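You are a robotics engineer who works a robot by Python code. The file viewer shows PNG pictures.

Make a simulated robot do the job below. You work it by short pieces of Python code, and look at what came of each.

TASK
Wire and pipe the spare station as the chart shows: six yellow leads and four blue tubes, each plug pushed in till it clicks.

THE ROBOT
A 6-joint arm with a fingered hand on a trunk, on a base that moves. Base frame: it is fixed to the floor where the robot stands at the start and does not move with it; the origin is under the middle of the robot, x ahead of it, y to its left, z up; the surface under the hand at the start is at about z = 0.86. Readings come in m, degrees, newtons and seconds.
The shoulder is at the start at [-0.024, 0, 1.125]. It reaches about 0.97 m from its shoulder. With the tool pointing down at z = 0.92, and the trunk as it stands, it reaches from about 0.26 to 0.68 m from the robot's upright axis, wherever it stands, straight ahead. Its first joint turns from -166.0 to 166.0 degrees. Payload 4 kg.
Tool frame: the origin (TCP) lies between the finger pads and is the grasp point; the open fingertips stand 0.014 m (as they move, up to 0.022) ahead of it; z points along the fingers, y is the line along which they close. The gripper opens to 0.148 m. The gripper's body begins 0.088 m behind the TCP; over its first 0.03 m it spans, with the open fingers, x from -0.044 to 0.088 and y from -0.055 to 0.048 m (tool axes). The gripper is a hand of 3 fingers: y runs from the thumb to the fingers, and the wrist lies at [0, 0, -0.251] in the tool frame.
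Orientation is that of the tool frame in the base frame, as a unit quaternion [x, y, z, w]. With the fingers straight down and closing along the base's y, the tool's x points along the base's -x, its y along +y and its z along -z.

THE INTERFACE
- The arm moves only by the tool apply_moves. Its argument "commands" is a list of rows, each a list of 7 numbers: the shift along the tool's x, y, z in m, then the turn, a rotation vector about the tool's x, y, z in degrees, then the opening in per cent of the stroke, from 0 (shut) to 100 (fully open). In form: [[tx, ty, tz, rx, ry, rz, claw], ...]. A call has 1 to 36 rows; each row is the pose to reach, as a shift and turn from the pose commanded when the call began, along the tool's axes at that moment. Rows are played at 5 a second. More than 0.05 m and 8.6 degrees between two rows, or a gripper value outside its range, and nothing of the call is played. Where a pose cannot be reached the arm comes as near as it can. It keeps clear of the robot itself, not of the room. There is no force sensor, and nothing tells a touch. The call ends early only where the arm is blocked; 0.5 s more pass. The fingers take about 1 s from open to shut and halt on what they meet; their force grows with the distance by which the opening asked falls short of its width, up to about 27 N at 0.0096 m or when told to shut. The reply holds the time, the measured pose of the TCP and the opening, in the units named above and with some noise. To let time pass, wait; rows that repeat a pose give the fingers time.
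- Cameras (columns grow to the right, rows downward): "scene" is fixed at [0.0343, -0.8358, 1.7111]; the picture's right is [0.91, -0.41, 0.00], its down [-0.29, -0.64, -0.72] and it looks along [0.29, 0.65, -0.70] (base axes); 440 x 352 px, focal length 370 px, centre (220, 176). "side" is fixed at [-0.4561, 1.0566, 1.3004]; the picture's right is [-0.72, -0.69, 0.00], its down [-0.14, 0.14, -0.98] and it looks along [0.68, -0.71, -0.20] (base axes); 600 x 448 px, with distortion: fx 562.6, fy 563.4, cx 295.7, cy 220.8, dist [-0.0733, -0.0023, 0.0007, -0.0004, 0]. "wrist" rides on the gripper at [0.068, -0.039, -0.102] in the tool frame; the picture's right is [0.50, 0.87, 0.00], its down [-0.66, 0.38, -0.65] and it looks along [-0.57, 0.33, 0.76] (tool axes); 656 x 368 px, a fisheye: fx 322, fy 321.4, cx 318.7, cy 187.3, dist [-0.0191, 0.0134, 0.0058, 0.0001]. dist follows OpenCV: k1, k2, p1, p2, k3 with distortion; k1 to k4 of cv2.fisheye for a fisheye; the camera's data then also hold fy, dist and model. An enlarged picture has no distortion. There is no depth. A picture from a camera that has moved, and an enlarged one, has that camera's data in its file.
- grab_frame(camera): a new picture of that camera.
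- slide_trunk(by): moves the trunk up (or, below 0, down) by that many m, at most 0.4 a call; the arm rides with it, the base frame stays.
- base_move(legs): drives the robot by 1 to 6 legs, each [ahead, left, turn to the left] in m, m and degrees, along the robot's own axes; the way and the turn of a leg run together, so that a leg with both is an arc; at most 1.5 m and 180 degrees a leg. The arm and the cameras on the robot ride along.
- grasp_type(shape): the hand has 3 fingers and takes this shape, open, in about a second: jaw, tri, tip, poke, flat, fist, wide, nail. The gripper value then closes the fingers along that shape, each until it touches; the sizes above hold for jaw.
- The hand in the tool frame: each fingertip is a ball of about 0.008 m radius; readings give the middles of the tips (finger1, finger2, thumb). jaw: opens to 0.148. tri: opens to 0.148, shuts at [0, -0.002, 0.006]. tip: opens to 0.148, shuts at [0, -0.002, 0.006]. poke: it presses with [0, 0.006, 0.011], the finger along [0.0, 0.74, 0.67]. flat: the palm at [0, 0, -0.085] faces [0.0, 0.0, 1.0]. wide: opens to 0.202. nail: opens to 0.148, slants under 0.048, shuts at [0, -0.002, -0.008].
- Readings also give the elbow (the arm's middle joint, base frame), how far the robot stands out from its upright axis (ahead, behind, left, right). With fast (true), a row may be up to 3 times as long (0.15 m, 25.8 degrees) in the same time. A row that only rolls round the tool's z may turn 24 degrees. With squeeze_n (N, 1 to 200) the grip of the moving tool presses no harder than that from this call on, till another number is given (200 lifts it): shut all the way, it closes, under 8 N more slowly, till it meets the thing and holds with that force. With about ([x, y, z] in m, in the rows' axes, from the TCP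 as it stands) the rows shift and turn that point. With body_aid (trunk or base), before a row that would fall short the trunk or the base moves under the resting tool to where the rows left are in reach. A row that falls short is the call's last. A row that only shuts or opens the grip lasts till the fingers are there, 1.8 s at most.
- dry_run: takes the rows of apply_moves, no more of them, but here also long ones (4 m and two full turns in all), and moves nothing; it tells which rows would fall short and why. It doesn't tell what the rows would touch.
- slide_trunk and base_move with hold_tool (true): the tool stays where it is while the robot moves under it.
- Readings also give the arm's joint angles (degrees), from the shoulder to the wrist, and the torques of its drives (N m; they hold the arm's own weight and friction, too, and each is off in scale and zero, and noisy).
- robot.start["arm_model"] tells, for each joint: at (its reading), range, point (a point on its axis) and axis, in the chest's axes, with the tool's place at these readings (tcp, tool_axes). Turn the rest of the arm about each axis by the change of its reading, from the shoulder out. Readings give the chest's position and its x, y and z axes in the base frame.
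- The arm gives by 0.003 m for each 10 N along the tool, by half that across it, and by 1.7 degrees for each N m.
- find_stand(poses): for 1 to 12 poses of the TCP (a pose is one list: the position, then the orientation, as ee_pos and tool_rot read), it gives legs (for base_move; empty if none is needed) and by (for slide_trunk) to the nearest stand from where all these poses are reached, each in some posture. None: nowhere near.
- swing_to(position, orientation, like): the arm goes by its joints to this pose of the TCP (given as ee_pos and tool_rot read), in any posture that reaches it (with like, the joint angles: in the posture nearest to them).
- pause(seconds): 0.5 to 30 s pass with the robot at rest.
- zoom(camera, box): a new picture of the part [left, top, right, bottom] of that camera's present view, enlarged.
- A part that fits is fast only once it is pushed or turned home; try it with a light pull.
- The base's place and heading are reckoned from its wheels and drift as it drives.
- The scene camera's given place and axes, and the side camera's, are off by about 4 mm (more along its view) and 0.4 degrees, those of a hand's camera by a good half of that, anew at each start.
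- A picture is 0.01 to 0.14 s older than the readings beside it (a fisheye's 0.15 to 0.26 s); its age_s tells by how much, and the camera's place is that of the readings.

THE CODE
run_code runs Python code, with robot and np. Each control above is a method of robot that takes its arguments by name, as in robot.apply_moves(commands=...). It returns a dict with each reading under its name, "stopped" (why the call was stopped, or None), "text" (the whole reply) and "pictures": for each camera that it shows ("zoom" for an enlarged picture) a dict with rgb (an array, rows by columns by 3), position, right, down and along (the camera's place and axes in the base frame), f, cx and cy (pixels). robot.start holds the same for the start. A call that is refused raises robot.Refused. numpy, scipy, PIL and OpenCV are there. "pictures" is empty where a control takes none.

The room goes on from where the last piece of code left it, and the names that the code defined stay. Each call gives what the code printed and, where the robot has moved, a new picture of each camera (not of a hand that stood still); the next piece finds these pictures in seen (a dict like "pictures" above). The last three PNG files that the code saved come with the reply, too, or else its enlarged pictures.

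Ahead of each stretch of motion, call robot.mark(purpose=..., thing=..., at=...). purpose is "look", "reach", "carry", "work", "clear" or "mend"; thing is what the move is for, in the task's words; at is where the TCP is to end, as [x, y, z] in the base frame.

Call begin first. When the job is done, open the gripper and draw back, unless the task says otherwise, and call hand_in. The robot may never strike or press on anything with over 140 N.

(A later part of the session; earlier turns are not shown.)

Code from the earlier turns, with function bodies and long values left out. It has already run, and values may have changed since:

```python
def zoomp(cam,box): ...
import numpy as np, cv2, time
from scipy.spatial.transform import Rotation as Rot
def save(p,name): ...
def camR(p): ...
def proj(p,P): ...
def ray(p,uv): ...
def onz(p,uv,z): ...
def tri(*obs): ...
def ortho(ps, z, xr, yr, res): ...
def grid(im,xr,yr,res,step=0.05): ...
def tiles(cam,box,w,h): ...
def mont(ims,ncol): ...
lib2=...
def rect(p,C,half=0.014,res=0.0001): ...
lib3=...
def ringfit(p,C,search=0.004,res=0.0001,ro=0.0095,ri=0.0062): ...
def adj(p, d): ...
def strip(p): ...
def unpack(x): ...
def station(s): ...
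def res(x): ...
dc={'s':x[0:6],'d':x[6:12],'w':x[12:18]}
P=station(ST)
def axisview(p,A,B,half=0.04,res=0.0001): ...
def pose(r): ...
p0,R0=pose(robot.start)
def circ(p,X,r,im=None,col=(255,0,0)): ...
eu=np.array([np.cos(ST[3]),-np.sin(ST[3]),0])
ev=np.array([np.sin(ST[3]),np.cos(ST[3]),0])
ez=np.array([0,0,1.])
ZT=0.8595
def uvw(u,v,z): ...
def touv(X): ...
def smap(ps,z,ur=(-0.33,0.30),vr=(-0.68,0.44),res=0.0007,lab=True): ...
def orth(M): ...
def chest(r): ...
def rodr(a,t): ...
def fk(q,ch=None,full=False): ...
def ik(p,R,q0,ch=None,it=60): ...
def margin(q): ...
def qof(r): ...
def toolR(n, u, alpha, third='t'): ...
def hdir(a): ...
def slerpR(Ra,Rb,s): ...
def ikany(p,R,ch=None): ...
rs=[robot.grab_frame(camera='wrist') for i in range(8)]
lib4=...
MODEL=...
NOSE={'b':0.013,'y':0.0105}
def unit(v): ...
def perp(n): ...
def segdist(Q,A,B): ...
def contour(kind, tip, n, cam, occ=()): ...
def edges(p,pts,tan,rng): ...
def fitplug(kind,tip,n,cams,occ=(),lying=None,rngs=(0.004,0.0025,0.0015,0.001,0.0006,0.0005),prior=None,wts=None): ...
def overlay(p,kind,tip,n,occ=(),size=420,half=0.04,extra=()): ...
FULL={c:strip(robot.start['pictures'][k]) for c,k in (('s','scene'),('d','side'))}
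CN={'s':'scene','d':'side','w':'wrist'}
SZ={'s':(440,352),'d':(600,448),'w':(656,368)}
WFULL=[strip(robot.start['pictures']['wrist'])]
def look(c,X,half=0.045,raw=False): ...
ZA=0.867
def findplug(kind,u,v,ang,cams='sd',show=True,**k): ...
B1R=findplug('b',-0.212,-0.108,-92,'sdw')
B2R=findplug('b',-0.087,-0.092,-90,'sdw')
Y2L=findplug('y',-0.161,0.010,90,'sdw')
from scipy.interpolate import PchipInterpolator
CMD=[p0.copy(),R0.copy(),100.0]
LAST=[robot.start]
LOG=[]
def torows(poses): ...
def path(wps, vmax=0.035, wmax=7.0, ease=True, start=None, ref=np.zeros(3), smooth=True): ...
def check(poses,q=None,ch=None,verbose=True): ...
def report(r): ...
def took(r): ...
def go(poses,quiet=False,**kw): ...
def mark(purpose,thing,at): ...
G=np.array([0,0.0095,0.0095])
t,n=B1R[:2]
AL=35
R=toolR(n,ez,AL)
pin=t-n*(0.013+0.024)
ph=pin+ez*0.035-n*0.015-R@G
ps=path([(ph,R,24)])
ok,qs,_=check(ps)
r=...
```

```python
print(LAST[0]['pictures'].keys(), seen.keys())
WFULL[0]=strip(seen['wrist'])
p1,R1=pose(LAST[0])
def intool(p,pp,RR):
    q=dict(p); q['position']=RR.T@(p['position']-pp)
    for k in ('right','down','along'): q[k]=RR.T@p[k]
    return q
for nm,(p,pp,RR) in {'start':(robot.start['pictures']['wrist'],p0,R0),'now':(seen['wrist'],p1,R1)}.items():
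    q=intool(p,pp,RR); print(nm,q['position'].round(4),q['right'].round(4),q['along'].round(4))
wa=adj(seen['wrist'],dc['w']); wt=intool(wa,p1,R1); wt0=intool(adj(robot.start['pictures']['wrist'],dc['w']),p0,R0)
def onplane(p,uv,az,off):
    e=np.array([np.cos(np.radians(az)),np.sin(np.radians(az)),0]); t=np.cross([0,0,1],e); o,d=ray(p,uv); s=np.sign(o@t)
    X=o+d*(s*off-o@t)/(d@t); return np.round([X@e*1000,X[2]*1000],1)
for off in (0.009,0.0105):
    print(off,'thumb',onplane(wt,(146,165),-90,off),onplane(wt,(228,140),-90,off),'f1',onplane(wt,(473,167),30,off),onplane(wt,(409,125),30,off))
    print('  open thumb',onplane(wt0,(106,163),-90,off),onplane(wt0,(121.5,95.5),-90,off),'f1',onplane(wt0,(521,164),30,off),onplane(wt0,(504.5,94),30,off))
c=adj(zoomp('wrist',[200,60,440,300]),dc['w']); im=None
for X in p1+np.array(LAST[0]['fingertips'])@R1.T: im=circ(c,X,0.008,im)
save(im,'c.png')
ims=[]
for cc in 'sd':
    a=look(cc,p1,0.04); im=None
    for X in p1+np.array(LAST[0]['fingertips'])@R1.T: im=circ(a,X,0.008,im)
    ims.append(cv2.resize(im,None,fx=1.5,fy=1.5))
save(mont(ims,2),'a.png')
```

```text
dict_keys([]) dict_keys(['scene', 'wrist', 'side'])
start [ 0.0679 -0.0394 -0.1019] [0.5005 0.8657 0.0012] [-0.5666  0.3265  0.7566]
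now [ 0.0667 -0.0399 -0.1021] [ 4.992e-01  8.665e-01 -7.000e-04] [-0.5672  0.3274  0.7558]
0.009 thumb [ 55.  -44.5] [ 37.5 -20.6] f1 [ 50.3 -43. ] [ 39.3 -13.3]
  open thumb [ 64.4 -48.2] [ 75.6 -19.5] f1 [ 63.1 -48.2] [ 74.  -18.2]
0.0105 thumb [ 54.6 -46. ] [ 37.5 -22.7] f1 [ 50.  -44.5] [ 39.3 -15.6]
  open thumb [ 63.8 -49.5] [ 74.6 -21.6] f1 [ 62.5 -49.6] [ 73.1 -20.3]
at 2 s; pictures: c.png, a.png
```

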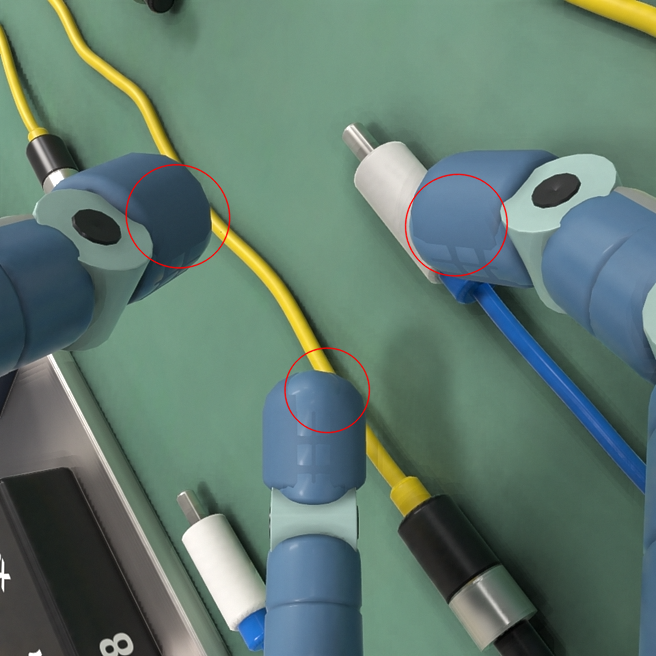

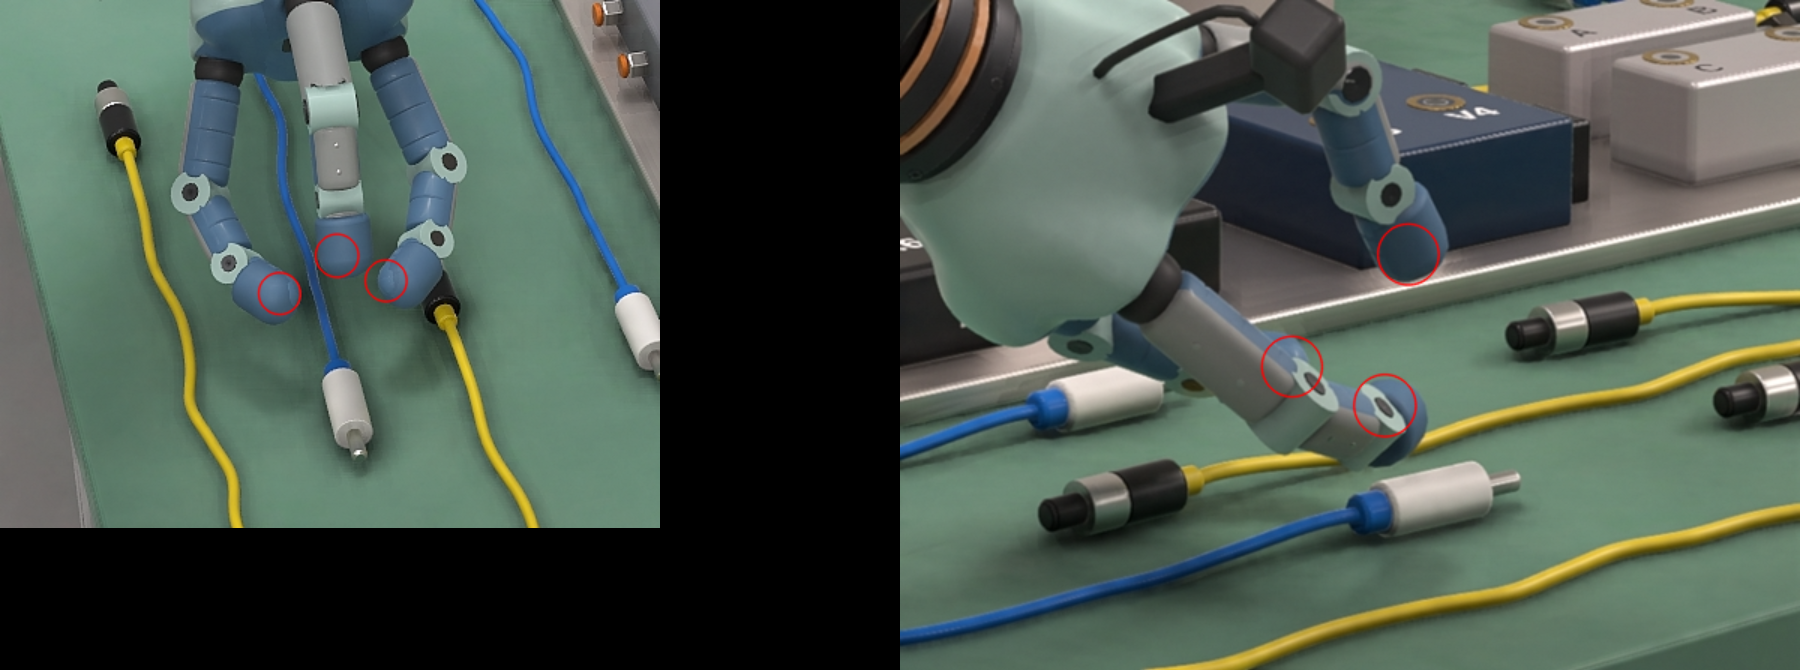

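```python
q=intool(seen['wrist'],CMD[0],CMD[1]); print('cam in CMD frame',q['position'].round(4),q['right'].round(4),q['along'].round(4))
ims=[]
for nm,kind,(t,n,_) in (('B1R','b',B1R),('B2R','b',B2R),('Y2L','y',Y2L)):
    p=look('w',t-n*0.02,0.035); ims.append(overlay(p,kind,t,n))
    t2,n2,qq=fitplug(kind,t,n,[p],lying=ZA); print(nm,((touv(t2)-touv(t))*1000).round(1),qq); ims.append(overlay(p,kind,t2,n2))
save(mont(ims,2),'a.png')
for nm in ('X8','X6','V3','X5'):
    try:
        p=look('w',P[nm],0.02); C,sc=ringfit(p,P[nm],search=0.006); print(nm,((C-P[nm])*1000).round(1),sc)
    except Exception as e: print(nm,e)
```

```text
cam in CMD frame [ 0.0667 -0.0381 -0.1036] [4.975e-01 8.674e-01 6.000e-04] [-0.5653  0.3237  0.7588]
B1R [0.7 0.8 0. ] [(107, 172, 0.05)]
B2R [-0.1 -0.8  0.1] [(135, 177, 0.1)]
Y2L [ 0.3 -1.2  0.1] [(192, 197, 0.19)]
X8 [ 0.5 -2.9  0. ] 0.9547399878501892
X6 [ 0.1 -2.9  0. ] 0.8671993613243103
V3 [5.7 2.1 0. ] 0.09832130372524261
X5 [-6. -6.  0.] 0.057382795959711075
at 2 s; pictures: a.png
```

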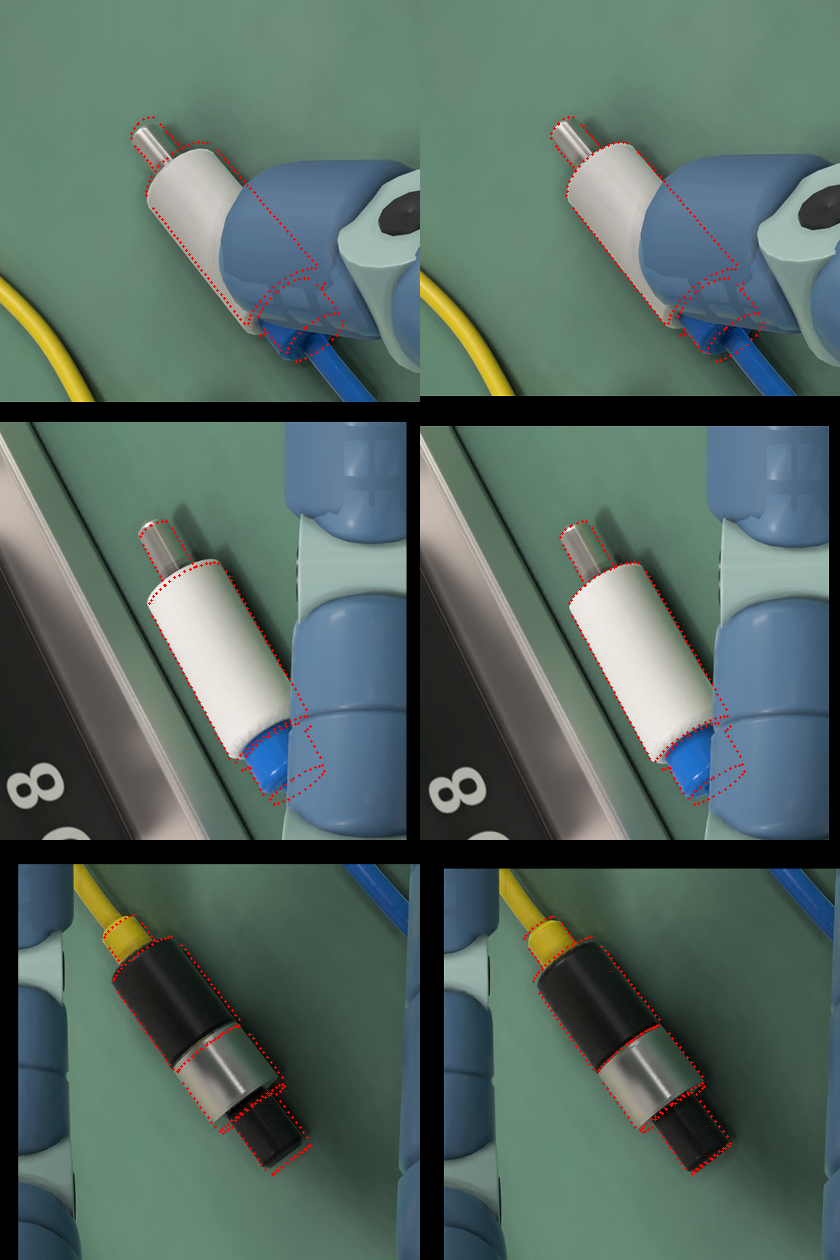

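```python
G=np.array([0,0.0095,0.0045])
t,n=B1R[:2]; t=t+eu*0.0005; AL=38
R=toolR(n,ez,AL); pin=t-n*(0.013+0.027); pin[2]=ZT+0.0100
pg=pin-R@G
ps=path([(pg+ez*0.012,R,18),(pg,R,18)],vmax=0.012); ps=[(p,R_,18) for p,R_,c in ps]
ok,qs,_=check(ps)
def hand_views(X,half=0.04,name='a.png',balls=True,k=1.5):
    WFULL[0]=strip(robot.grab_frame(camera='wrist')['pictures']['wrist'])
    pp,RR=pose(LAST[0]); ims=[];out={}
    for cc in 'sdw':
        a=look(cc,X,half); out[cc]=a; im=a['rgb'].copy()
        if balls:
            for Xb in pp+np.array(LAST[0]['fingertips'])@RR.T: im=circ(a,Xb,0.008,im)
        ims.append(cv2.resize(im,None,fx=560/im.shape[0],fy=560/im.shape[0],interpolation=cv2.INTER_CUBIC))
    save(np.concatenate(ims,1),name); return out
if ok:
    mark('reach','blue tube plug',pg); r=go(ps); V=hand_views(pin+n*0.01)
```

```text
rows 5 margin 33 maxstep 2 err 0.0000 q end [-31.  47.  98. -39.  76. -18.] min|q6| 76
t 3.9 stop None uvz [-0.2095 -0.0701  0.8815] err(world mm) [-0.   0.8  1.7] rot [ 0.23 -0.27 -0.18] gap 0.0264
  tips [[17.7, 10.2, 6.0], [-18.6, 8.5, 5.1], [-0.7, -21.2, 6.1]] q [-31.3, 46.7, 0.0, 97.9, -38.9, 76.0, -18.2] tq [-1.61, -19.54, 0.33, -3.19, -0.16, 0.17, 0.09]
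at 4 s; pictures: scene, wrist, side
```

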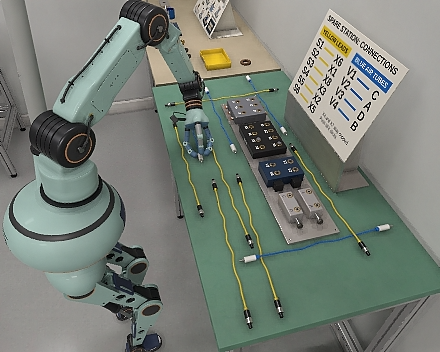

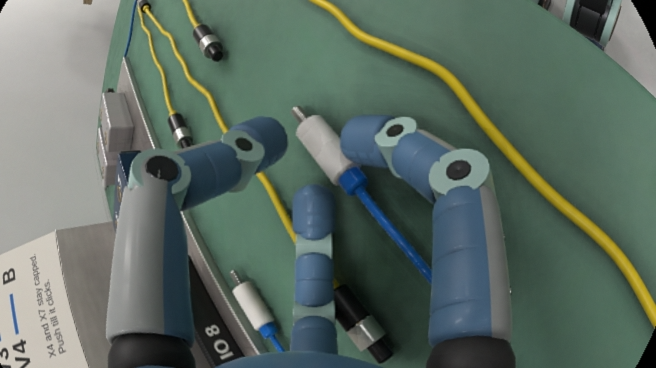

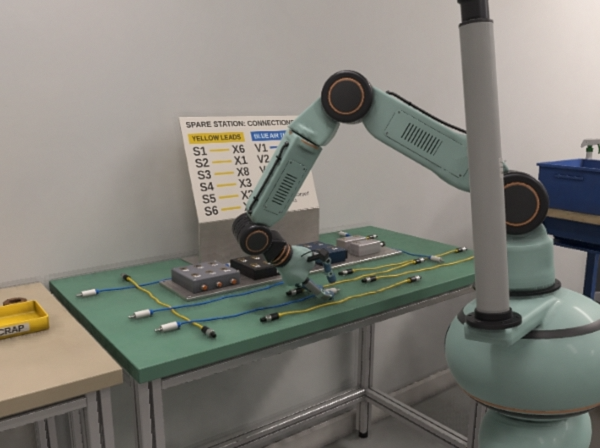

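View /workdir/runs/start0/a.png

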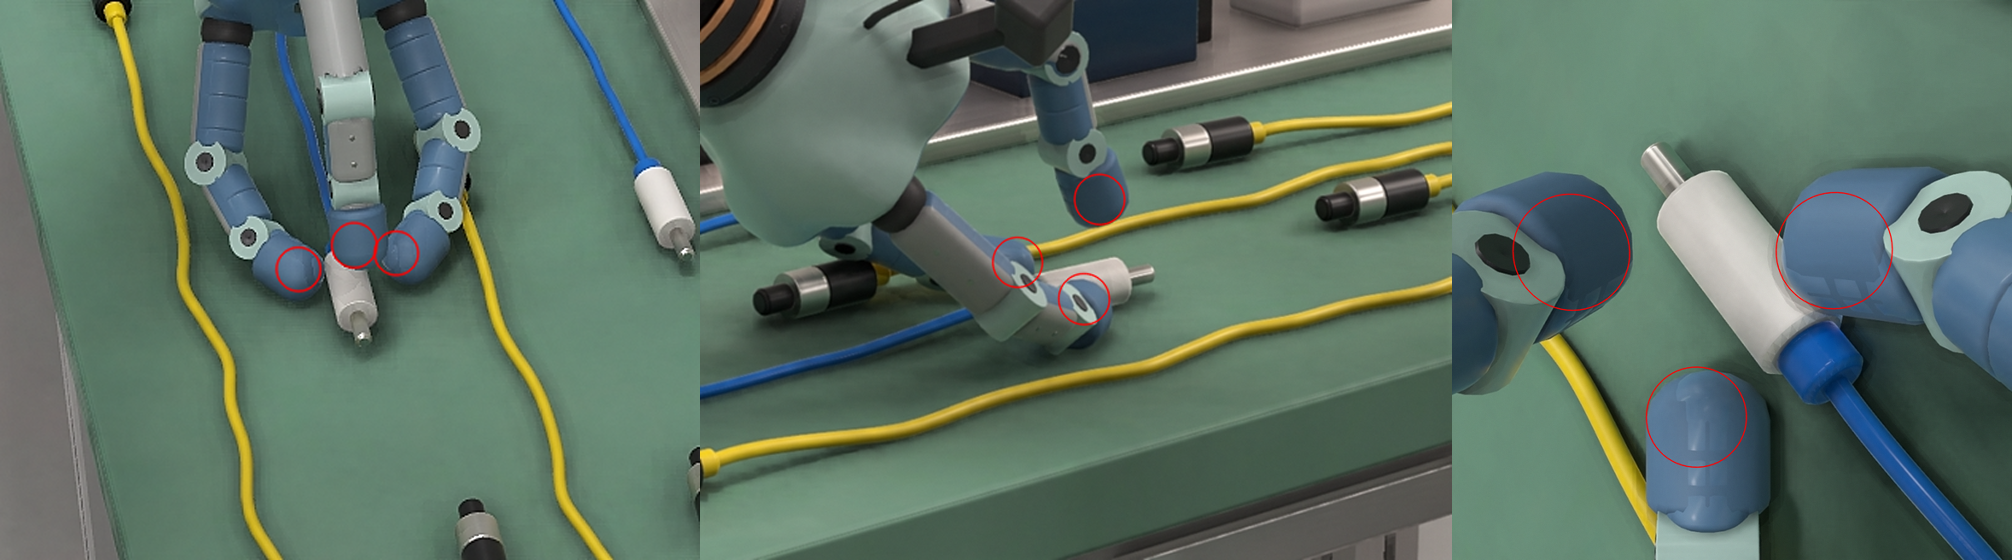

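```python
def hand_views(X,half=0.04,name='a.png',balls=True,H=520):
    WFULL[0]=strip(adj(dict(strip(robot.start['pictures']['wrist'])),np.zeros(6)))
    pp,RR=pose(LAST[0]); WFULL[0]=wristcam(pp,RR); ims=[];out={}
    for cc in 'sdw':
        a=look(cc,X,half); out[cc]=a; im=a['rgb'].copy()
        if balls:
            for Xb in pp+np.array(LAST[0]['fingertips'])@RR.T: im=circ(a,Xb,0.008,im)
        ims.append(cv2.resize(im,None,fx=H/im.shape[0],fy=H/im.shape[0],interpolation=cv2.INTER_CUBIC))
    if name: save(np.concatenate(ims,1),name)
    return out
WT=intool(strip(robot.start['pictures']['wrist']),p0,R0)
def wristcam(pp,RR):
    q=dict(WT); q['position']=pp+RR@WT['position']
    for k in ('right','down','along'): q[k]=RR@WT[k]
    return q
def took(r):
    LAST[0]=r; LOG.append({k:v for k,v in r.items() if k!='pictures'}); WFULL[0]=wristcam(*pose(r))
mark('reach','blue tube plug',pg)
r=go([(pg-ez*0.001,R,11),(pg-ez*0.002,R,0),(pg-ez*0.002,R,0)])
V=hand_views(pin+n*0.01)
```

```text
t 5.0 stop None uvz [-0.2088 -0.0714  0.8778] err(world mm) [ 0.5 -0.6  0. ] rot [ 0.25 -0.11 -0.12] gap 0.0071
  tips [[15.4, 7.2, 5.5], [-13.8, 7.3, 6.1], [-0.3, -8.7, 7.1]] q [-31.2, 47.1, 0.0, 97.6, -38.9, 75.9, -18.3] tq [-2.41, -19.52, -0.56, -3.79, -0.1, 0.02, 0.04]
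at 5 s; pictures: scene, wrist, side, a.png
```

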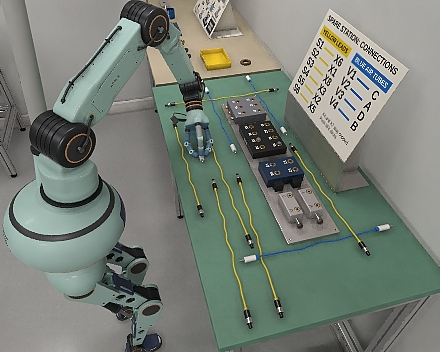

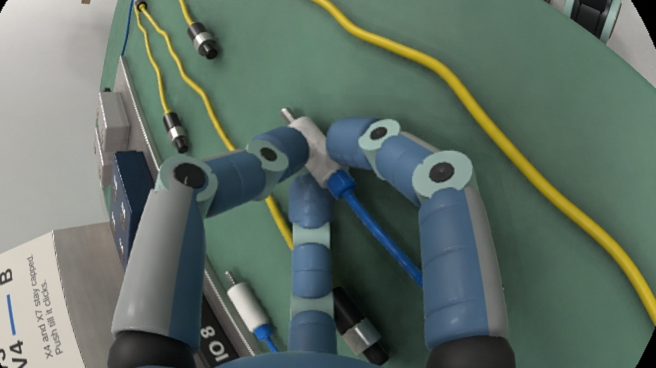

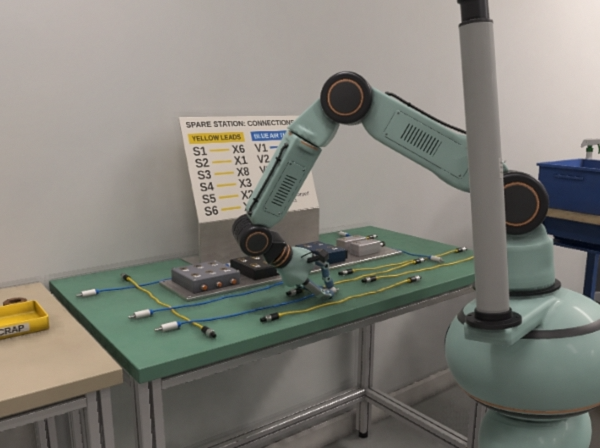

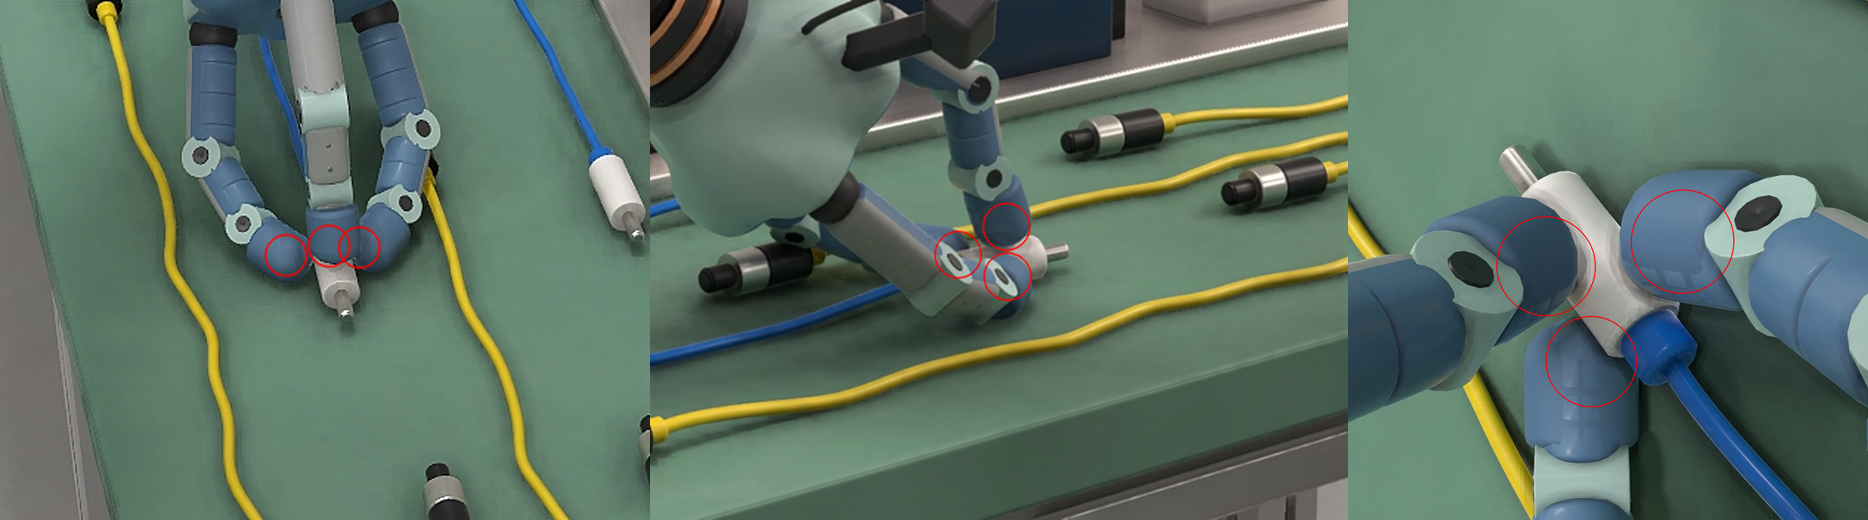

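```python
def fingers_occ(r=None,rad=0.0112):
    r=r or LAST[0]; pp,RR=pose(r); out=[]
    for tp,az in zip(np.array(r['fingertips']),(30,150,-90)):
        e=np.array([np.cos(np.radians(az)),np.sin(np.radians(az)),0]); rho=float(tp@e)
        a=e*(rho+0.003)+[0,0,0.003]; b=e*(0.0385+(rho-0.026)*0.66)+[0,0,-0.0165]; c=e*(0.052+(rho-0.026)*0.3)+[0,0,-0.044]; d=e*0.036+[0,0,-0.087]
        for A,B in ((a,b),(b,c),(c,d)): out.append((pp+RR@A,pp+RR@B,rad))
    return out
HELD={}
def held_fit(kind,tipT,nT,cams='sdw',name='a.png',extra=(),**k):
    pp,RR=pose(LAST[0]); t=pp+RR@tipT; n=RR@nT; occ=fingers_occ(); ps=[look(c,t-n*0.015,0.035) for c in cams]
    t2,n2,q=fitplug(kind,t,n,ps,occ=occ,**k)
    tT=RR.T@(t2-pp); n_T=RR.T@n2
    s=(tT-G)@n_T; off=tT-n_T*s-G
    print('tip tool',(tT*1000).round(1),'alpha %.1f side %.1f'%(np.degrees(np.arctan2(-n_T[1],n_T[2])),np.degrees(np.arcsin(n_T[0]))),'pinch s %.1f'%((s-NOSE[kind])*1000),'off',(off*1000).round(1),q)
    if name: save(mont([overlay(p,kind,t2,n2,occ,size=520,extra=extra) for p in ps],3),name)
    HELD.update(kind=kind,tip=tT,n=n_T,pics=dict(zip(cams,ps)),tw=t2,nw=n2); return tT,n_T
pp,RR=pose(LAST[0]); tT=RR.T@(t-pp); nT=RR.T@n
mark('carry','blue tube plug',pg+ez*0.05)
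r=go([(pg+ez*h+n*h*0.2,R,0) for h in (0.004,0.012,0.024,0.038,0.05)])
held_fit('b',tT,nT)
```

```text
t 6.5 stop None uvz [-0.2084 -0.0803  0.9299] err(world mm) [1.6 0.2 0.1] rot [ 0.24 -0.22 -0.07] gap 0.0
  tips [[8.3, 3.6, 6.2], [-8.3, 2.0, 6.4], [0.5, 0.1, 2.6]] q [-30.8, 40.1, 0.0, 100.5, -38.6, 78.9, -21.2] tq [-1.6, -19.86, -0.29, -3.96, -0.3, 0.92, -0.03]
tip tool [  1.2 -21.1  37.4] alpha 50.3 side 2.4 pinch s 31.6 off [-0.7  3.6  4.4] [(65, 118, 0.12), (47, 85, 0.17), (5, 69, 0.21)]
at 6 s; pictures: scene, wrist, side, a.png
```

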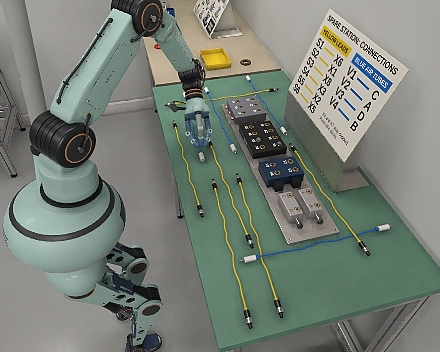

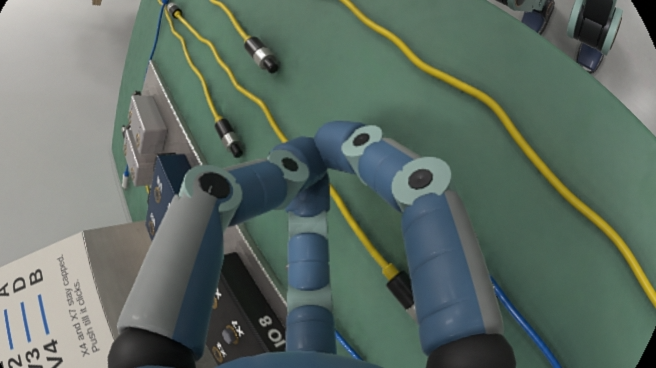

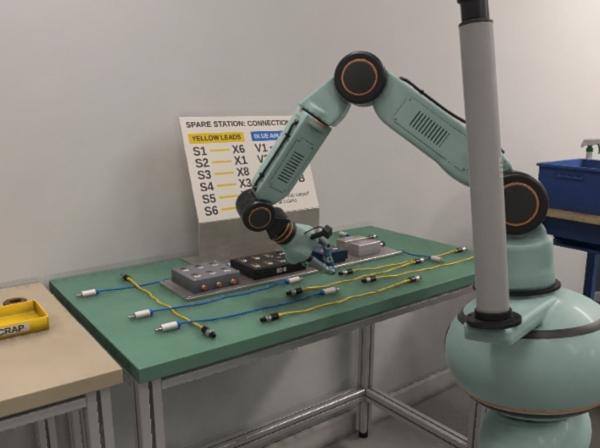

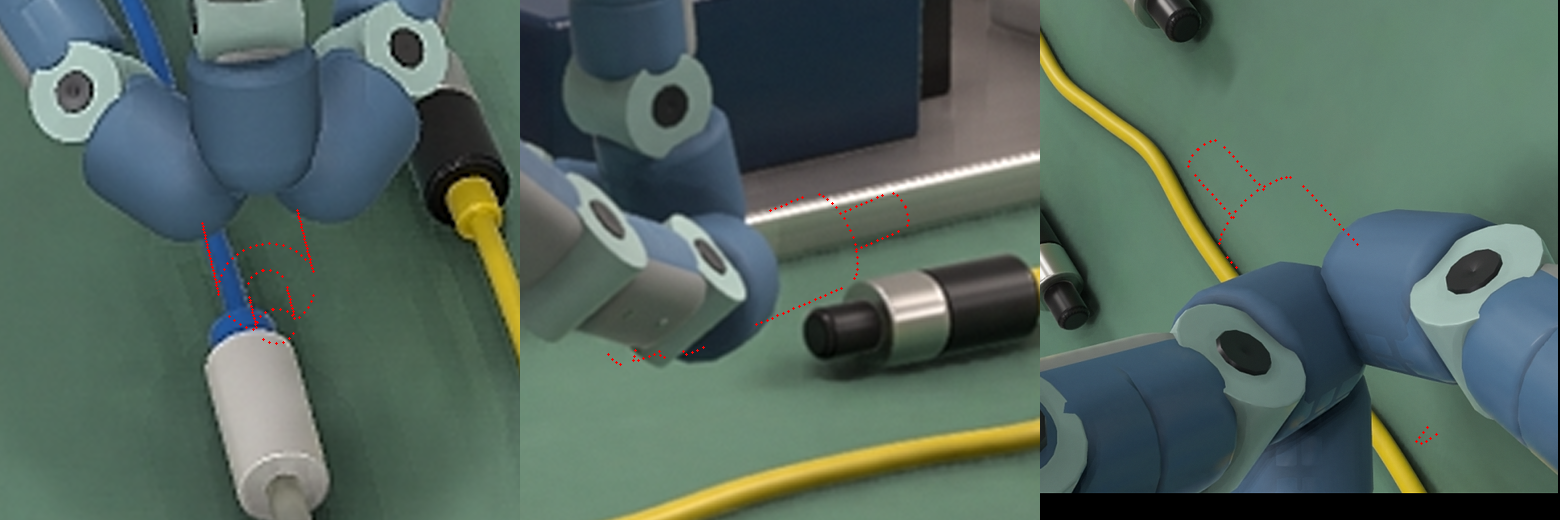

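```python
# the earlier pinch
rp=LOG[-2]; pp,RR=pose(rp); occ=fingers_occ(rp)
t2,n2,q=fitplug('b',t,n,[V[c] for c in 'sdw'],occ=occ); print('in pinch',touv(t2).round(4),n2.round(3),q)
tT=RR.T@(t2-pp); nT=RR.T@n2
for tp in np.array(rp['fingertips']):
    d=tp-tT; s=-(d@nT); o=d+s*nT; print('s',round(s*1000-13,1),'radial',(RR@o*1000).round(1),round(np.linalg.norm(o)*1000,1))
ims=[overlay(V[c],'b',t2,n2,occ) for c in 'sdw']
B1R=findplug('b',-0.210,-0.110,-93,'sd'); save(mont(ims+B1R[2],3),'a.png')
```

```text
in pinch [-0.2075 -0.1088  0.8642] [-0.132 -0.983 -0.128] [(106, 113, 0.16), (48, 49, 0.16), (89, 114, 0.19)]
s 26.2 radial [-15.4   2.1  -0.5] 15.6
s 23.2 radial [13.4 -1.7 -0.5] 13.5
s 15.4 radial [-1.1 -1.5 12.4] 12.6
tip uv [-0.2072 -0.1094  0.867 ] ang -92.7 [(155, 163, 0.02), (169, 173, 0.23)]
at 6 s; pictures: a.png
```

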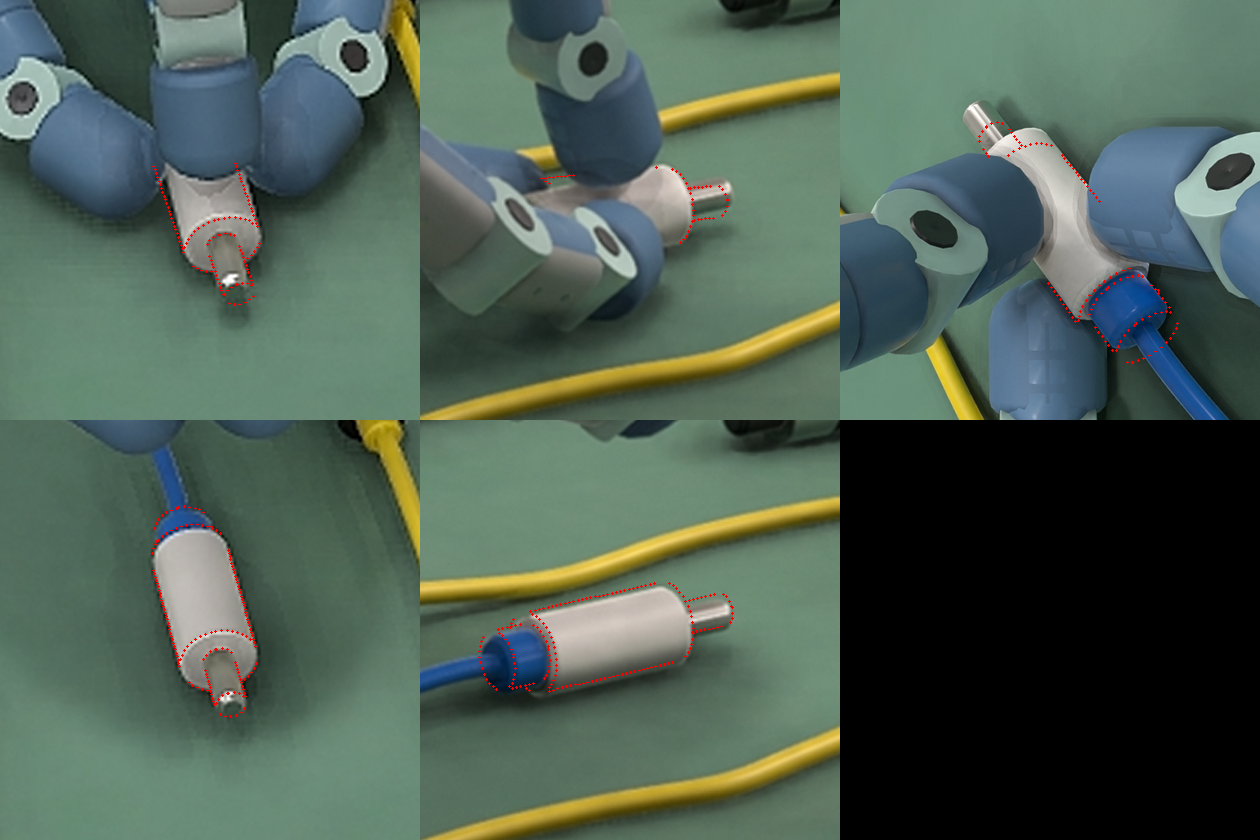

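```python
t,n=B1R[:2]; AL=38
R=toolR(n,ez,AL); pin=t-n*(0.013+0.028); pin[2]=ZT+0.0100
pg=pin-R@G
mark('mend','blue tube plug',pg)
ps=[(pg+ez*h,R,19) for h in (0.04,0.025,0.012,0.004,0.0)]+[(pg-ez*0.001,R,11),(pg-ez*0.002,R,7),(pg-ez*0.002,R,7)]
r=go(ps); V=hand_views(pin+n*0.01,0.03)
```

```text
t 9.1 stop None uvz [-0.2035 -0.0711  0.8776] err(world mm) [ 1.8 -0.6 -0.2] rot [ 0.16 -0.01 -0.09] gap 0.0158
  tips [[10.9, -0.4, 2.8], [-10.4, 0.5, 3.1], [-0.2, -5.2, 0.0]] q [-31.1, 47.2, 0.0, 97.4, -39.6, 75.7, -18.8] tq [-1.15, -20.27, 0.08, -3.9, -0.03, 0.57, 0.07]
at 9 s; pictures: scene, wrist, side, a.png
```

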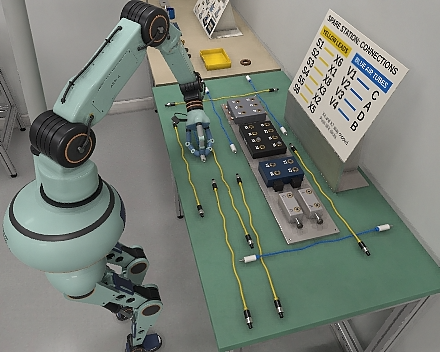

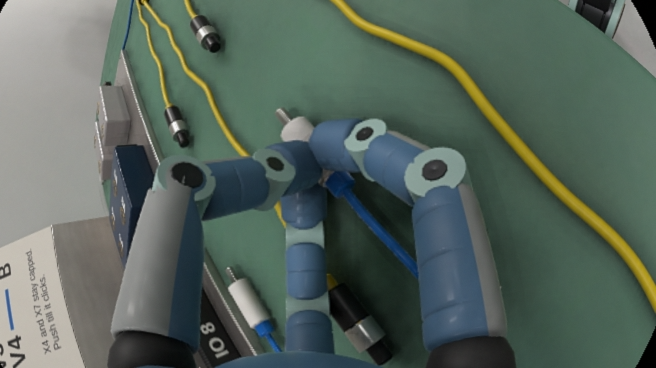

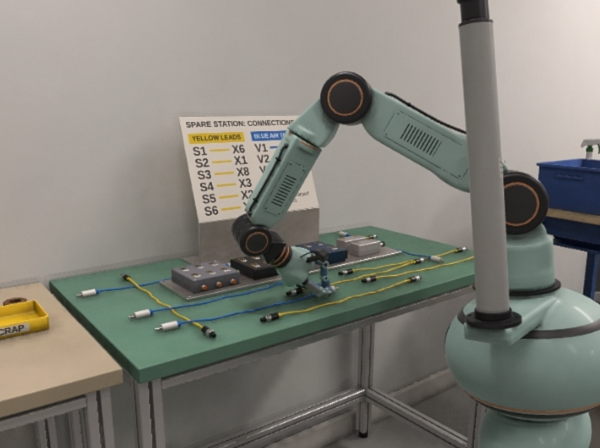

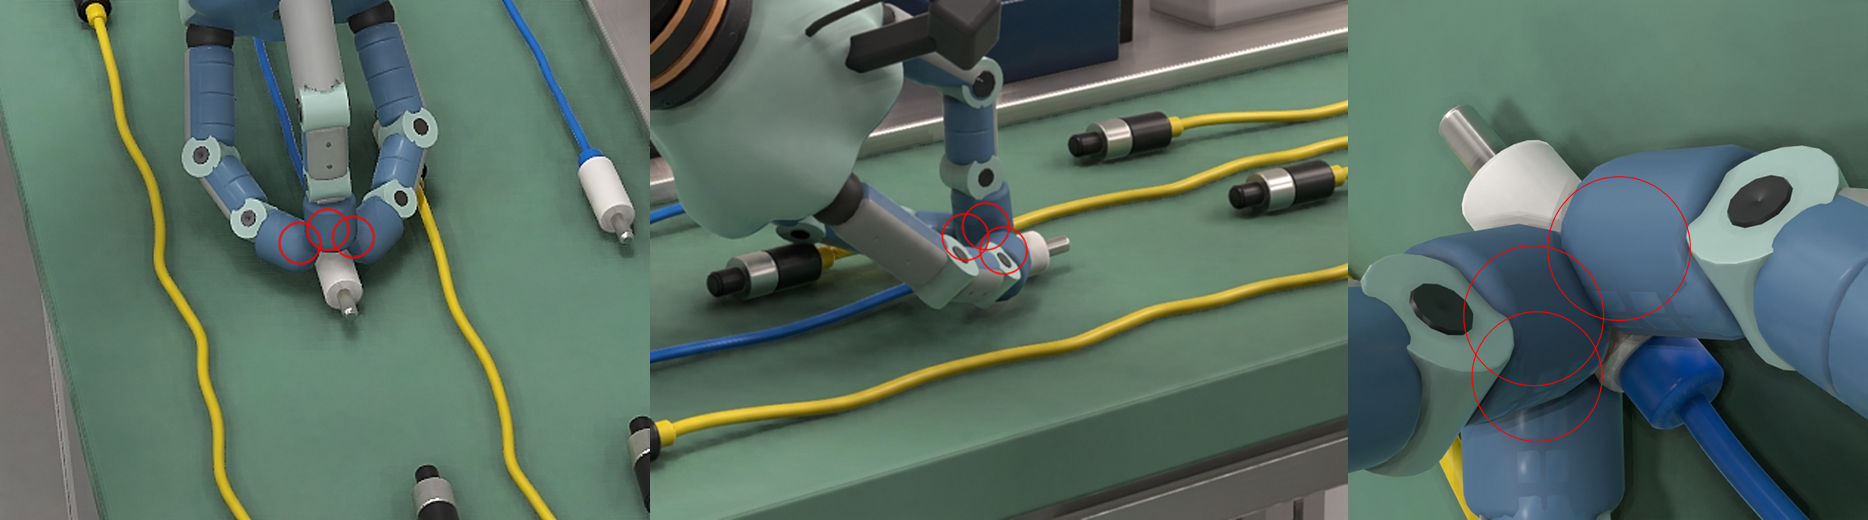

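```python
RZ=Rot.from_euler('z',-120,degrees=True).as_matrix()
G_t=G.copy(); G=RZ.T@G_t; print(G)
R2=toolR(n,ez,AL,'f1')
mark('mend','blue tube plug',pg)
up=pg+ez*0.04-n*0.01
ps=[(CMD[0],R,20),(pg+ez*0.006,R,20),(pg+ez*0.02-n*0.004,R,20)]
ps+=path([(up,slerpR(R,R2,0.2),20),(up,slerpR(R,R2,0.8),20),(pg+ez*0.025-n*0.004,R2,20)],start=ps[-1],wmax=8,ease=False)
ok,qs,_=check(ps); print(robot.dry_run(commands=torows(ps))['text'])
if ok:
    r=go(ps); B1R=findplug('b',-0.207,-0.110,-93,'s'); V=hand_views(pin+n*0.01,0.04)
```

```text
[-0.00822724 -0.00475     0.0045    ]
rows 19 margin 32 maxstep 8 err 0.0000 q end [ -32.   44.   98.  -39.   78. -140.] min|q6| 76
every row is in reach
fingertips at the last pose, as now bent (base frame): [[0.386, 0.077, 0.91], [0.377, 0.09, 0.895], [0.387, 0.086, 0.902]]
t 14.0 stop None uvz [-0.2038 -0.0669  0.905 ] err(world mm) [ 1.4 -0.4  0.2] rot [-0.27 -0.09  0.12] gap 0.0295
  tips [[19.3, 11.9, 5.8], [-19.9, 11.4, 6.4], [-0.2, -21.6, 6.0]] q [-31.8, 44.4, 0.0, 97.5, -39.1, 78.3, -140.2] tq [-1.86, -21.09, 0.17, -3.61, -0.3, 0.76, 0.1]
tip uv [-0.2037 -0.1126  0.867 ] ang -92.1 [(156, 163, 0.02)]
at 14 s; pictures: scene, wrist, side, a.png
```

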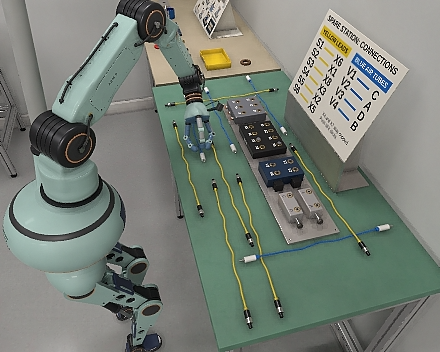

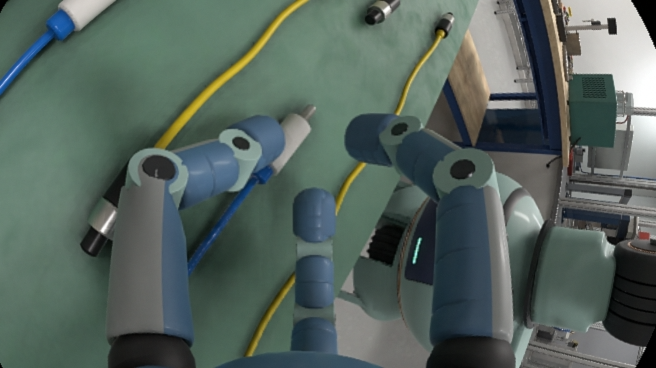

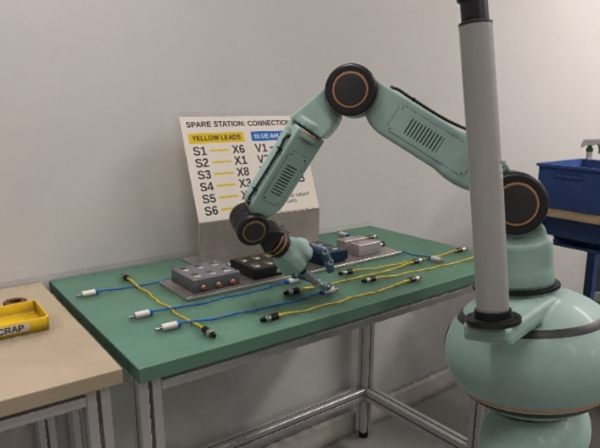

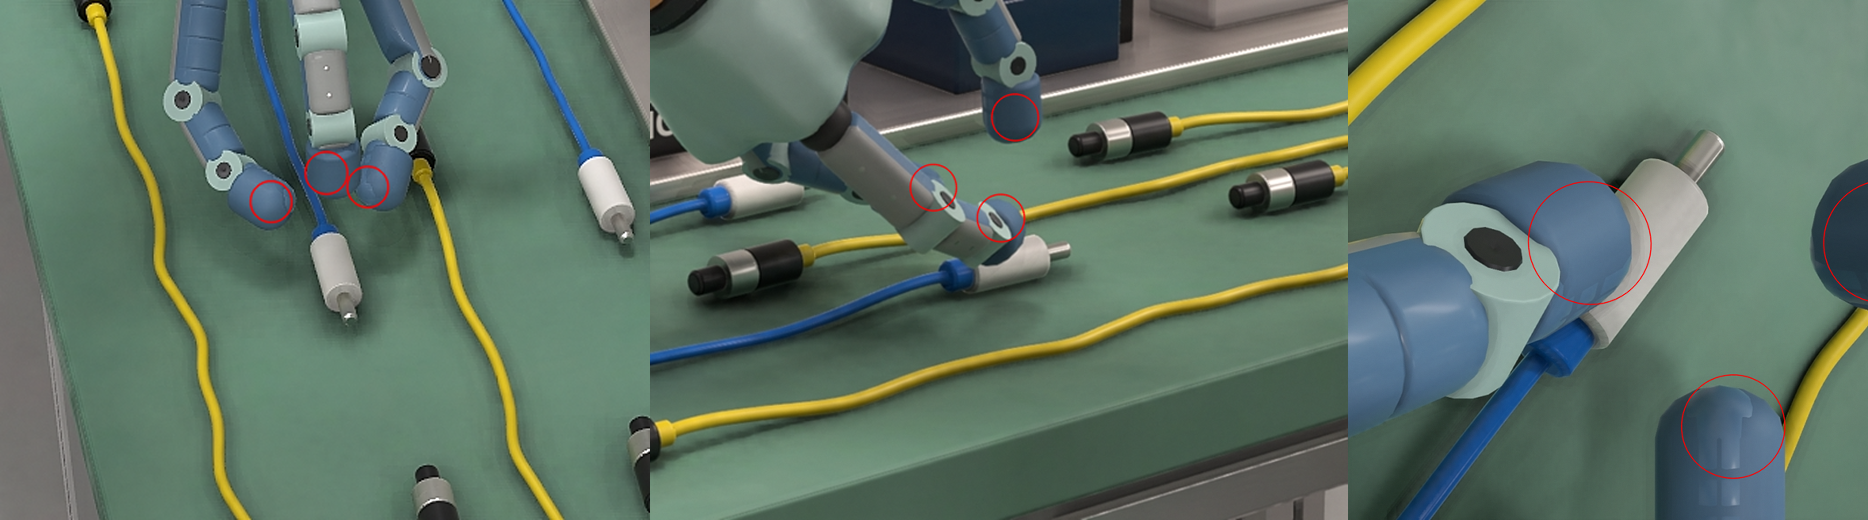

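```python
CMD[0]=CMD[0]+np.array([0.0009,0.0002,0])
t,n=B1R[:2]
R=toolR(n,ez,AL,'f1'); pin=t-n*(0.013+0.027)-eu*0.001; pin[2]=ZT+0.0100
pg=pin-R@G
mark('mend','blue tube plug',pg)
ps=[(pg+ez*h,R,20) for h in (0.014,0.005,0.0)]+[(pg-ez*0.001,R,12),(pg-ez*0.002,R,7),(pg-ez*0.002,R,7)]
r=go(ps); V=hand_views(pin+n*0.01,0.03)
```

```text
t 15.7 stop None uvz [-0.2046 -0.076   0.879 ] err(world mm) [-1.4 -0.8  1.2] rot [-0.21  0.25  0.06] gap 0.016
  tips [[5.3, 3.3, 1.1], [-8.6, 10.4, 2.3], [0.3, -12.6, 3.0]] q [-30.8, 46.9, 0.0, 98.1, -40.3, 75.5, -139.1] tq [-2.05, -18.35, -0.15, -3.68, 0.34, -0.21, 0.01]
at 16 s; pictures: scene, wrist, side, a.png
```

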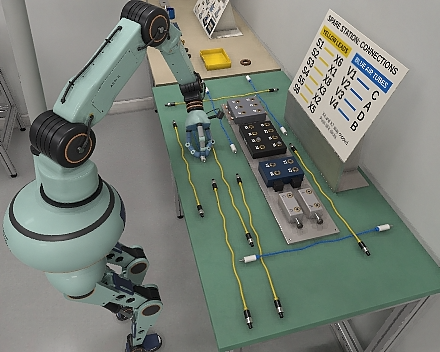

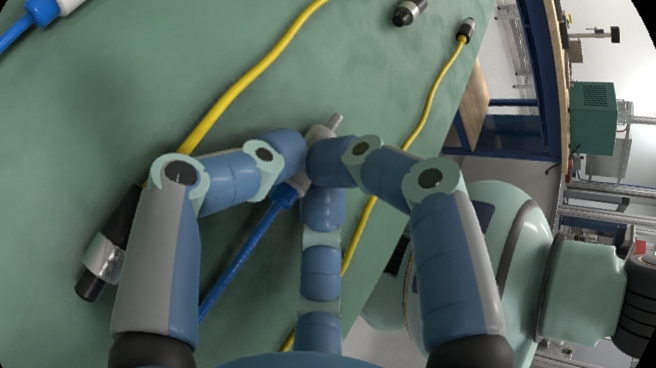

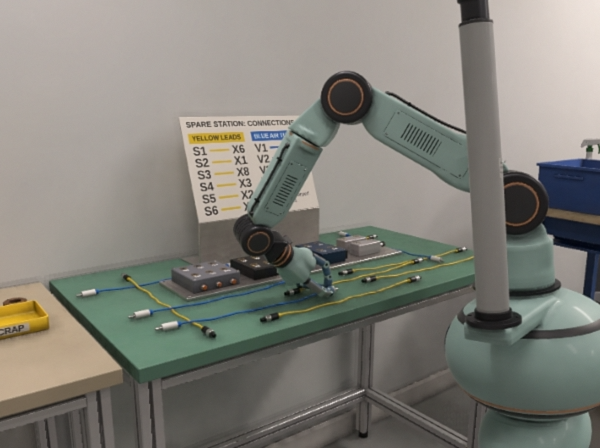

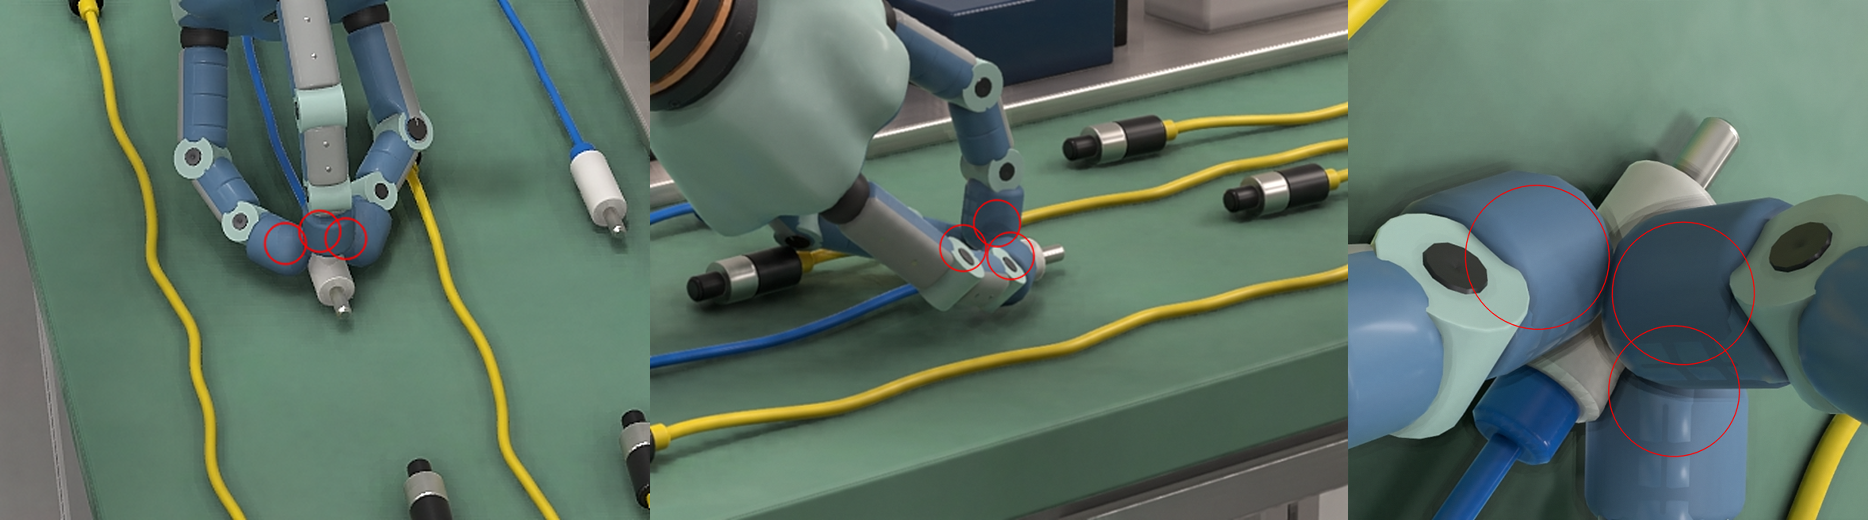

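```python
mark('mend','blue tube plug',pg)
ps=[(pg+ez*0.002,R,20),(pg+ez*0.001,R,20),(pg,R,20),(pg-ez*0.001,R,15),(pg-ez*0.002,R,10),(pg-ez*0.002,R,10),(pg-ez*0.002,R,10)]
r=go(ps,squeeze_n=5); V=hand_views(pin+n*0.01,0.03)
```

```text
t 17.8 stop None uvz [-0.2031 -0.0741  0.8786] err(world mm) [0.4 0.8 0.8] rot [-0.12 -0.02  0.  ] gap 0.0179
  tips [[6.9, 4.0, 3.3], [-11.7, 9.5, 4.8], [-0.5, -14.9, 5.2]] q [-30.9, 46.9, 0.0, 98.1, -40.3, 75.3, -138.9] tq [-2.24, -19.16, 0.01, -3.2, 0.15, 0.2, -0.04]
at 18 s; pictures: scene, wrist, side, a.png
```

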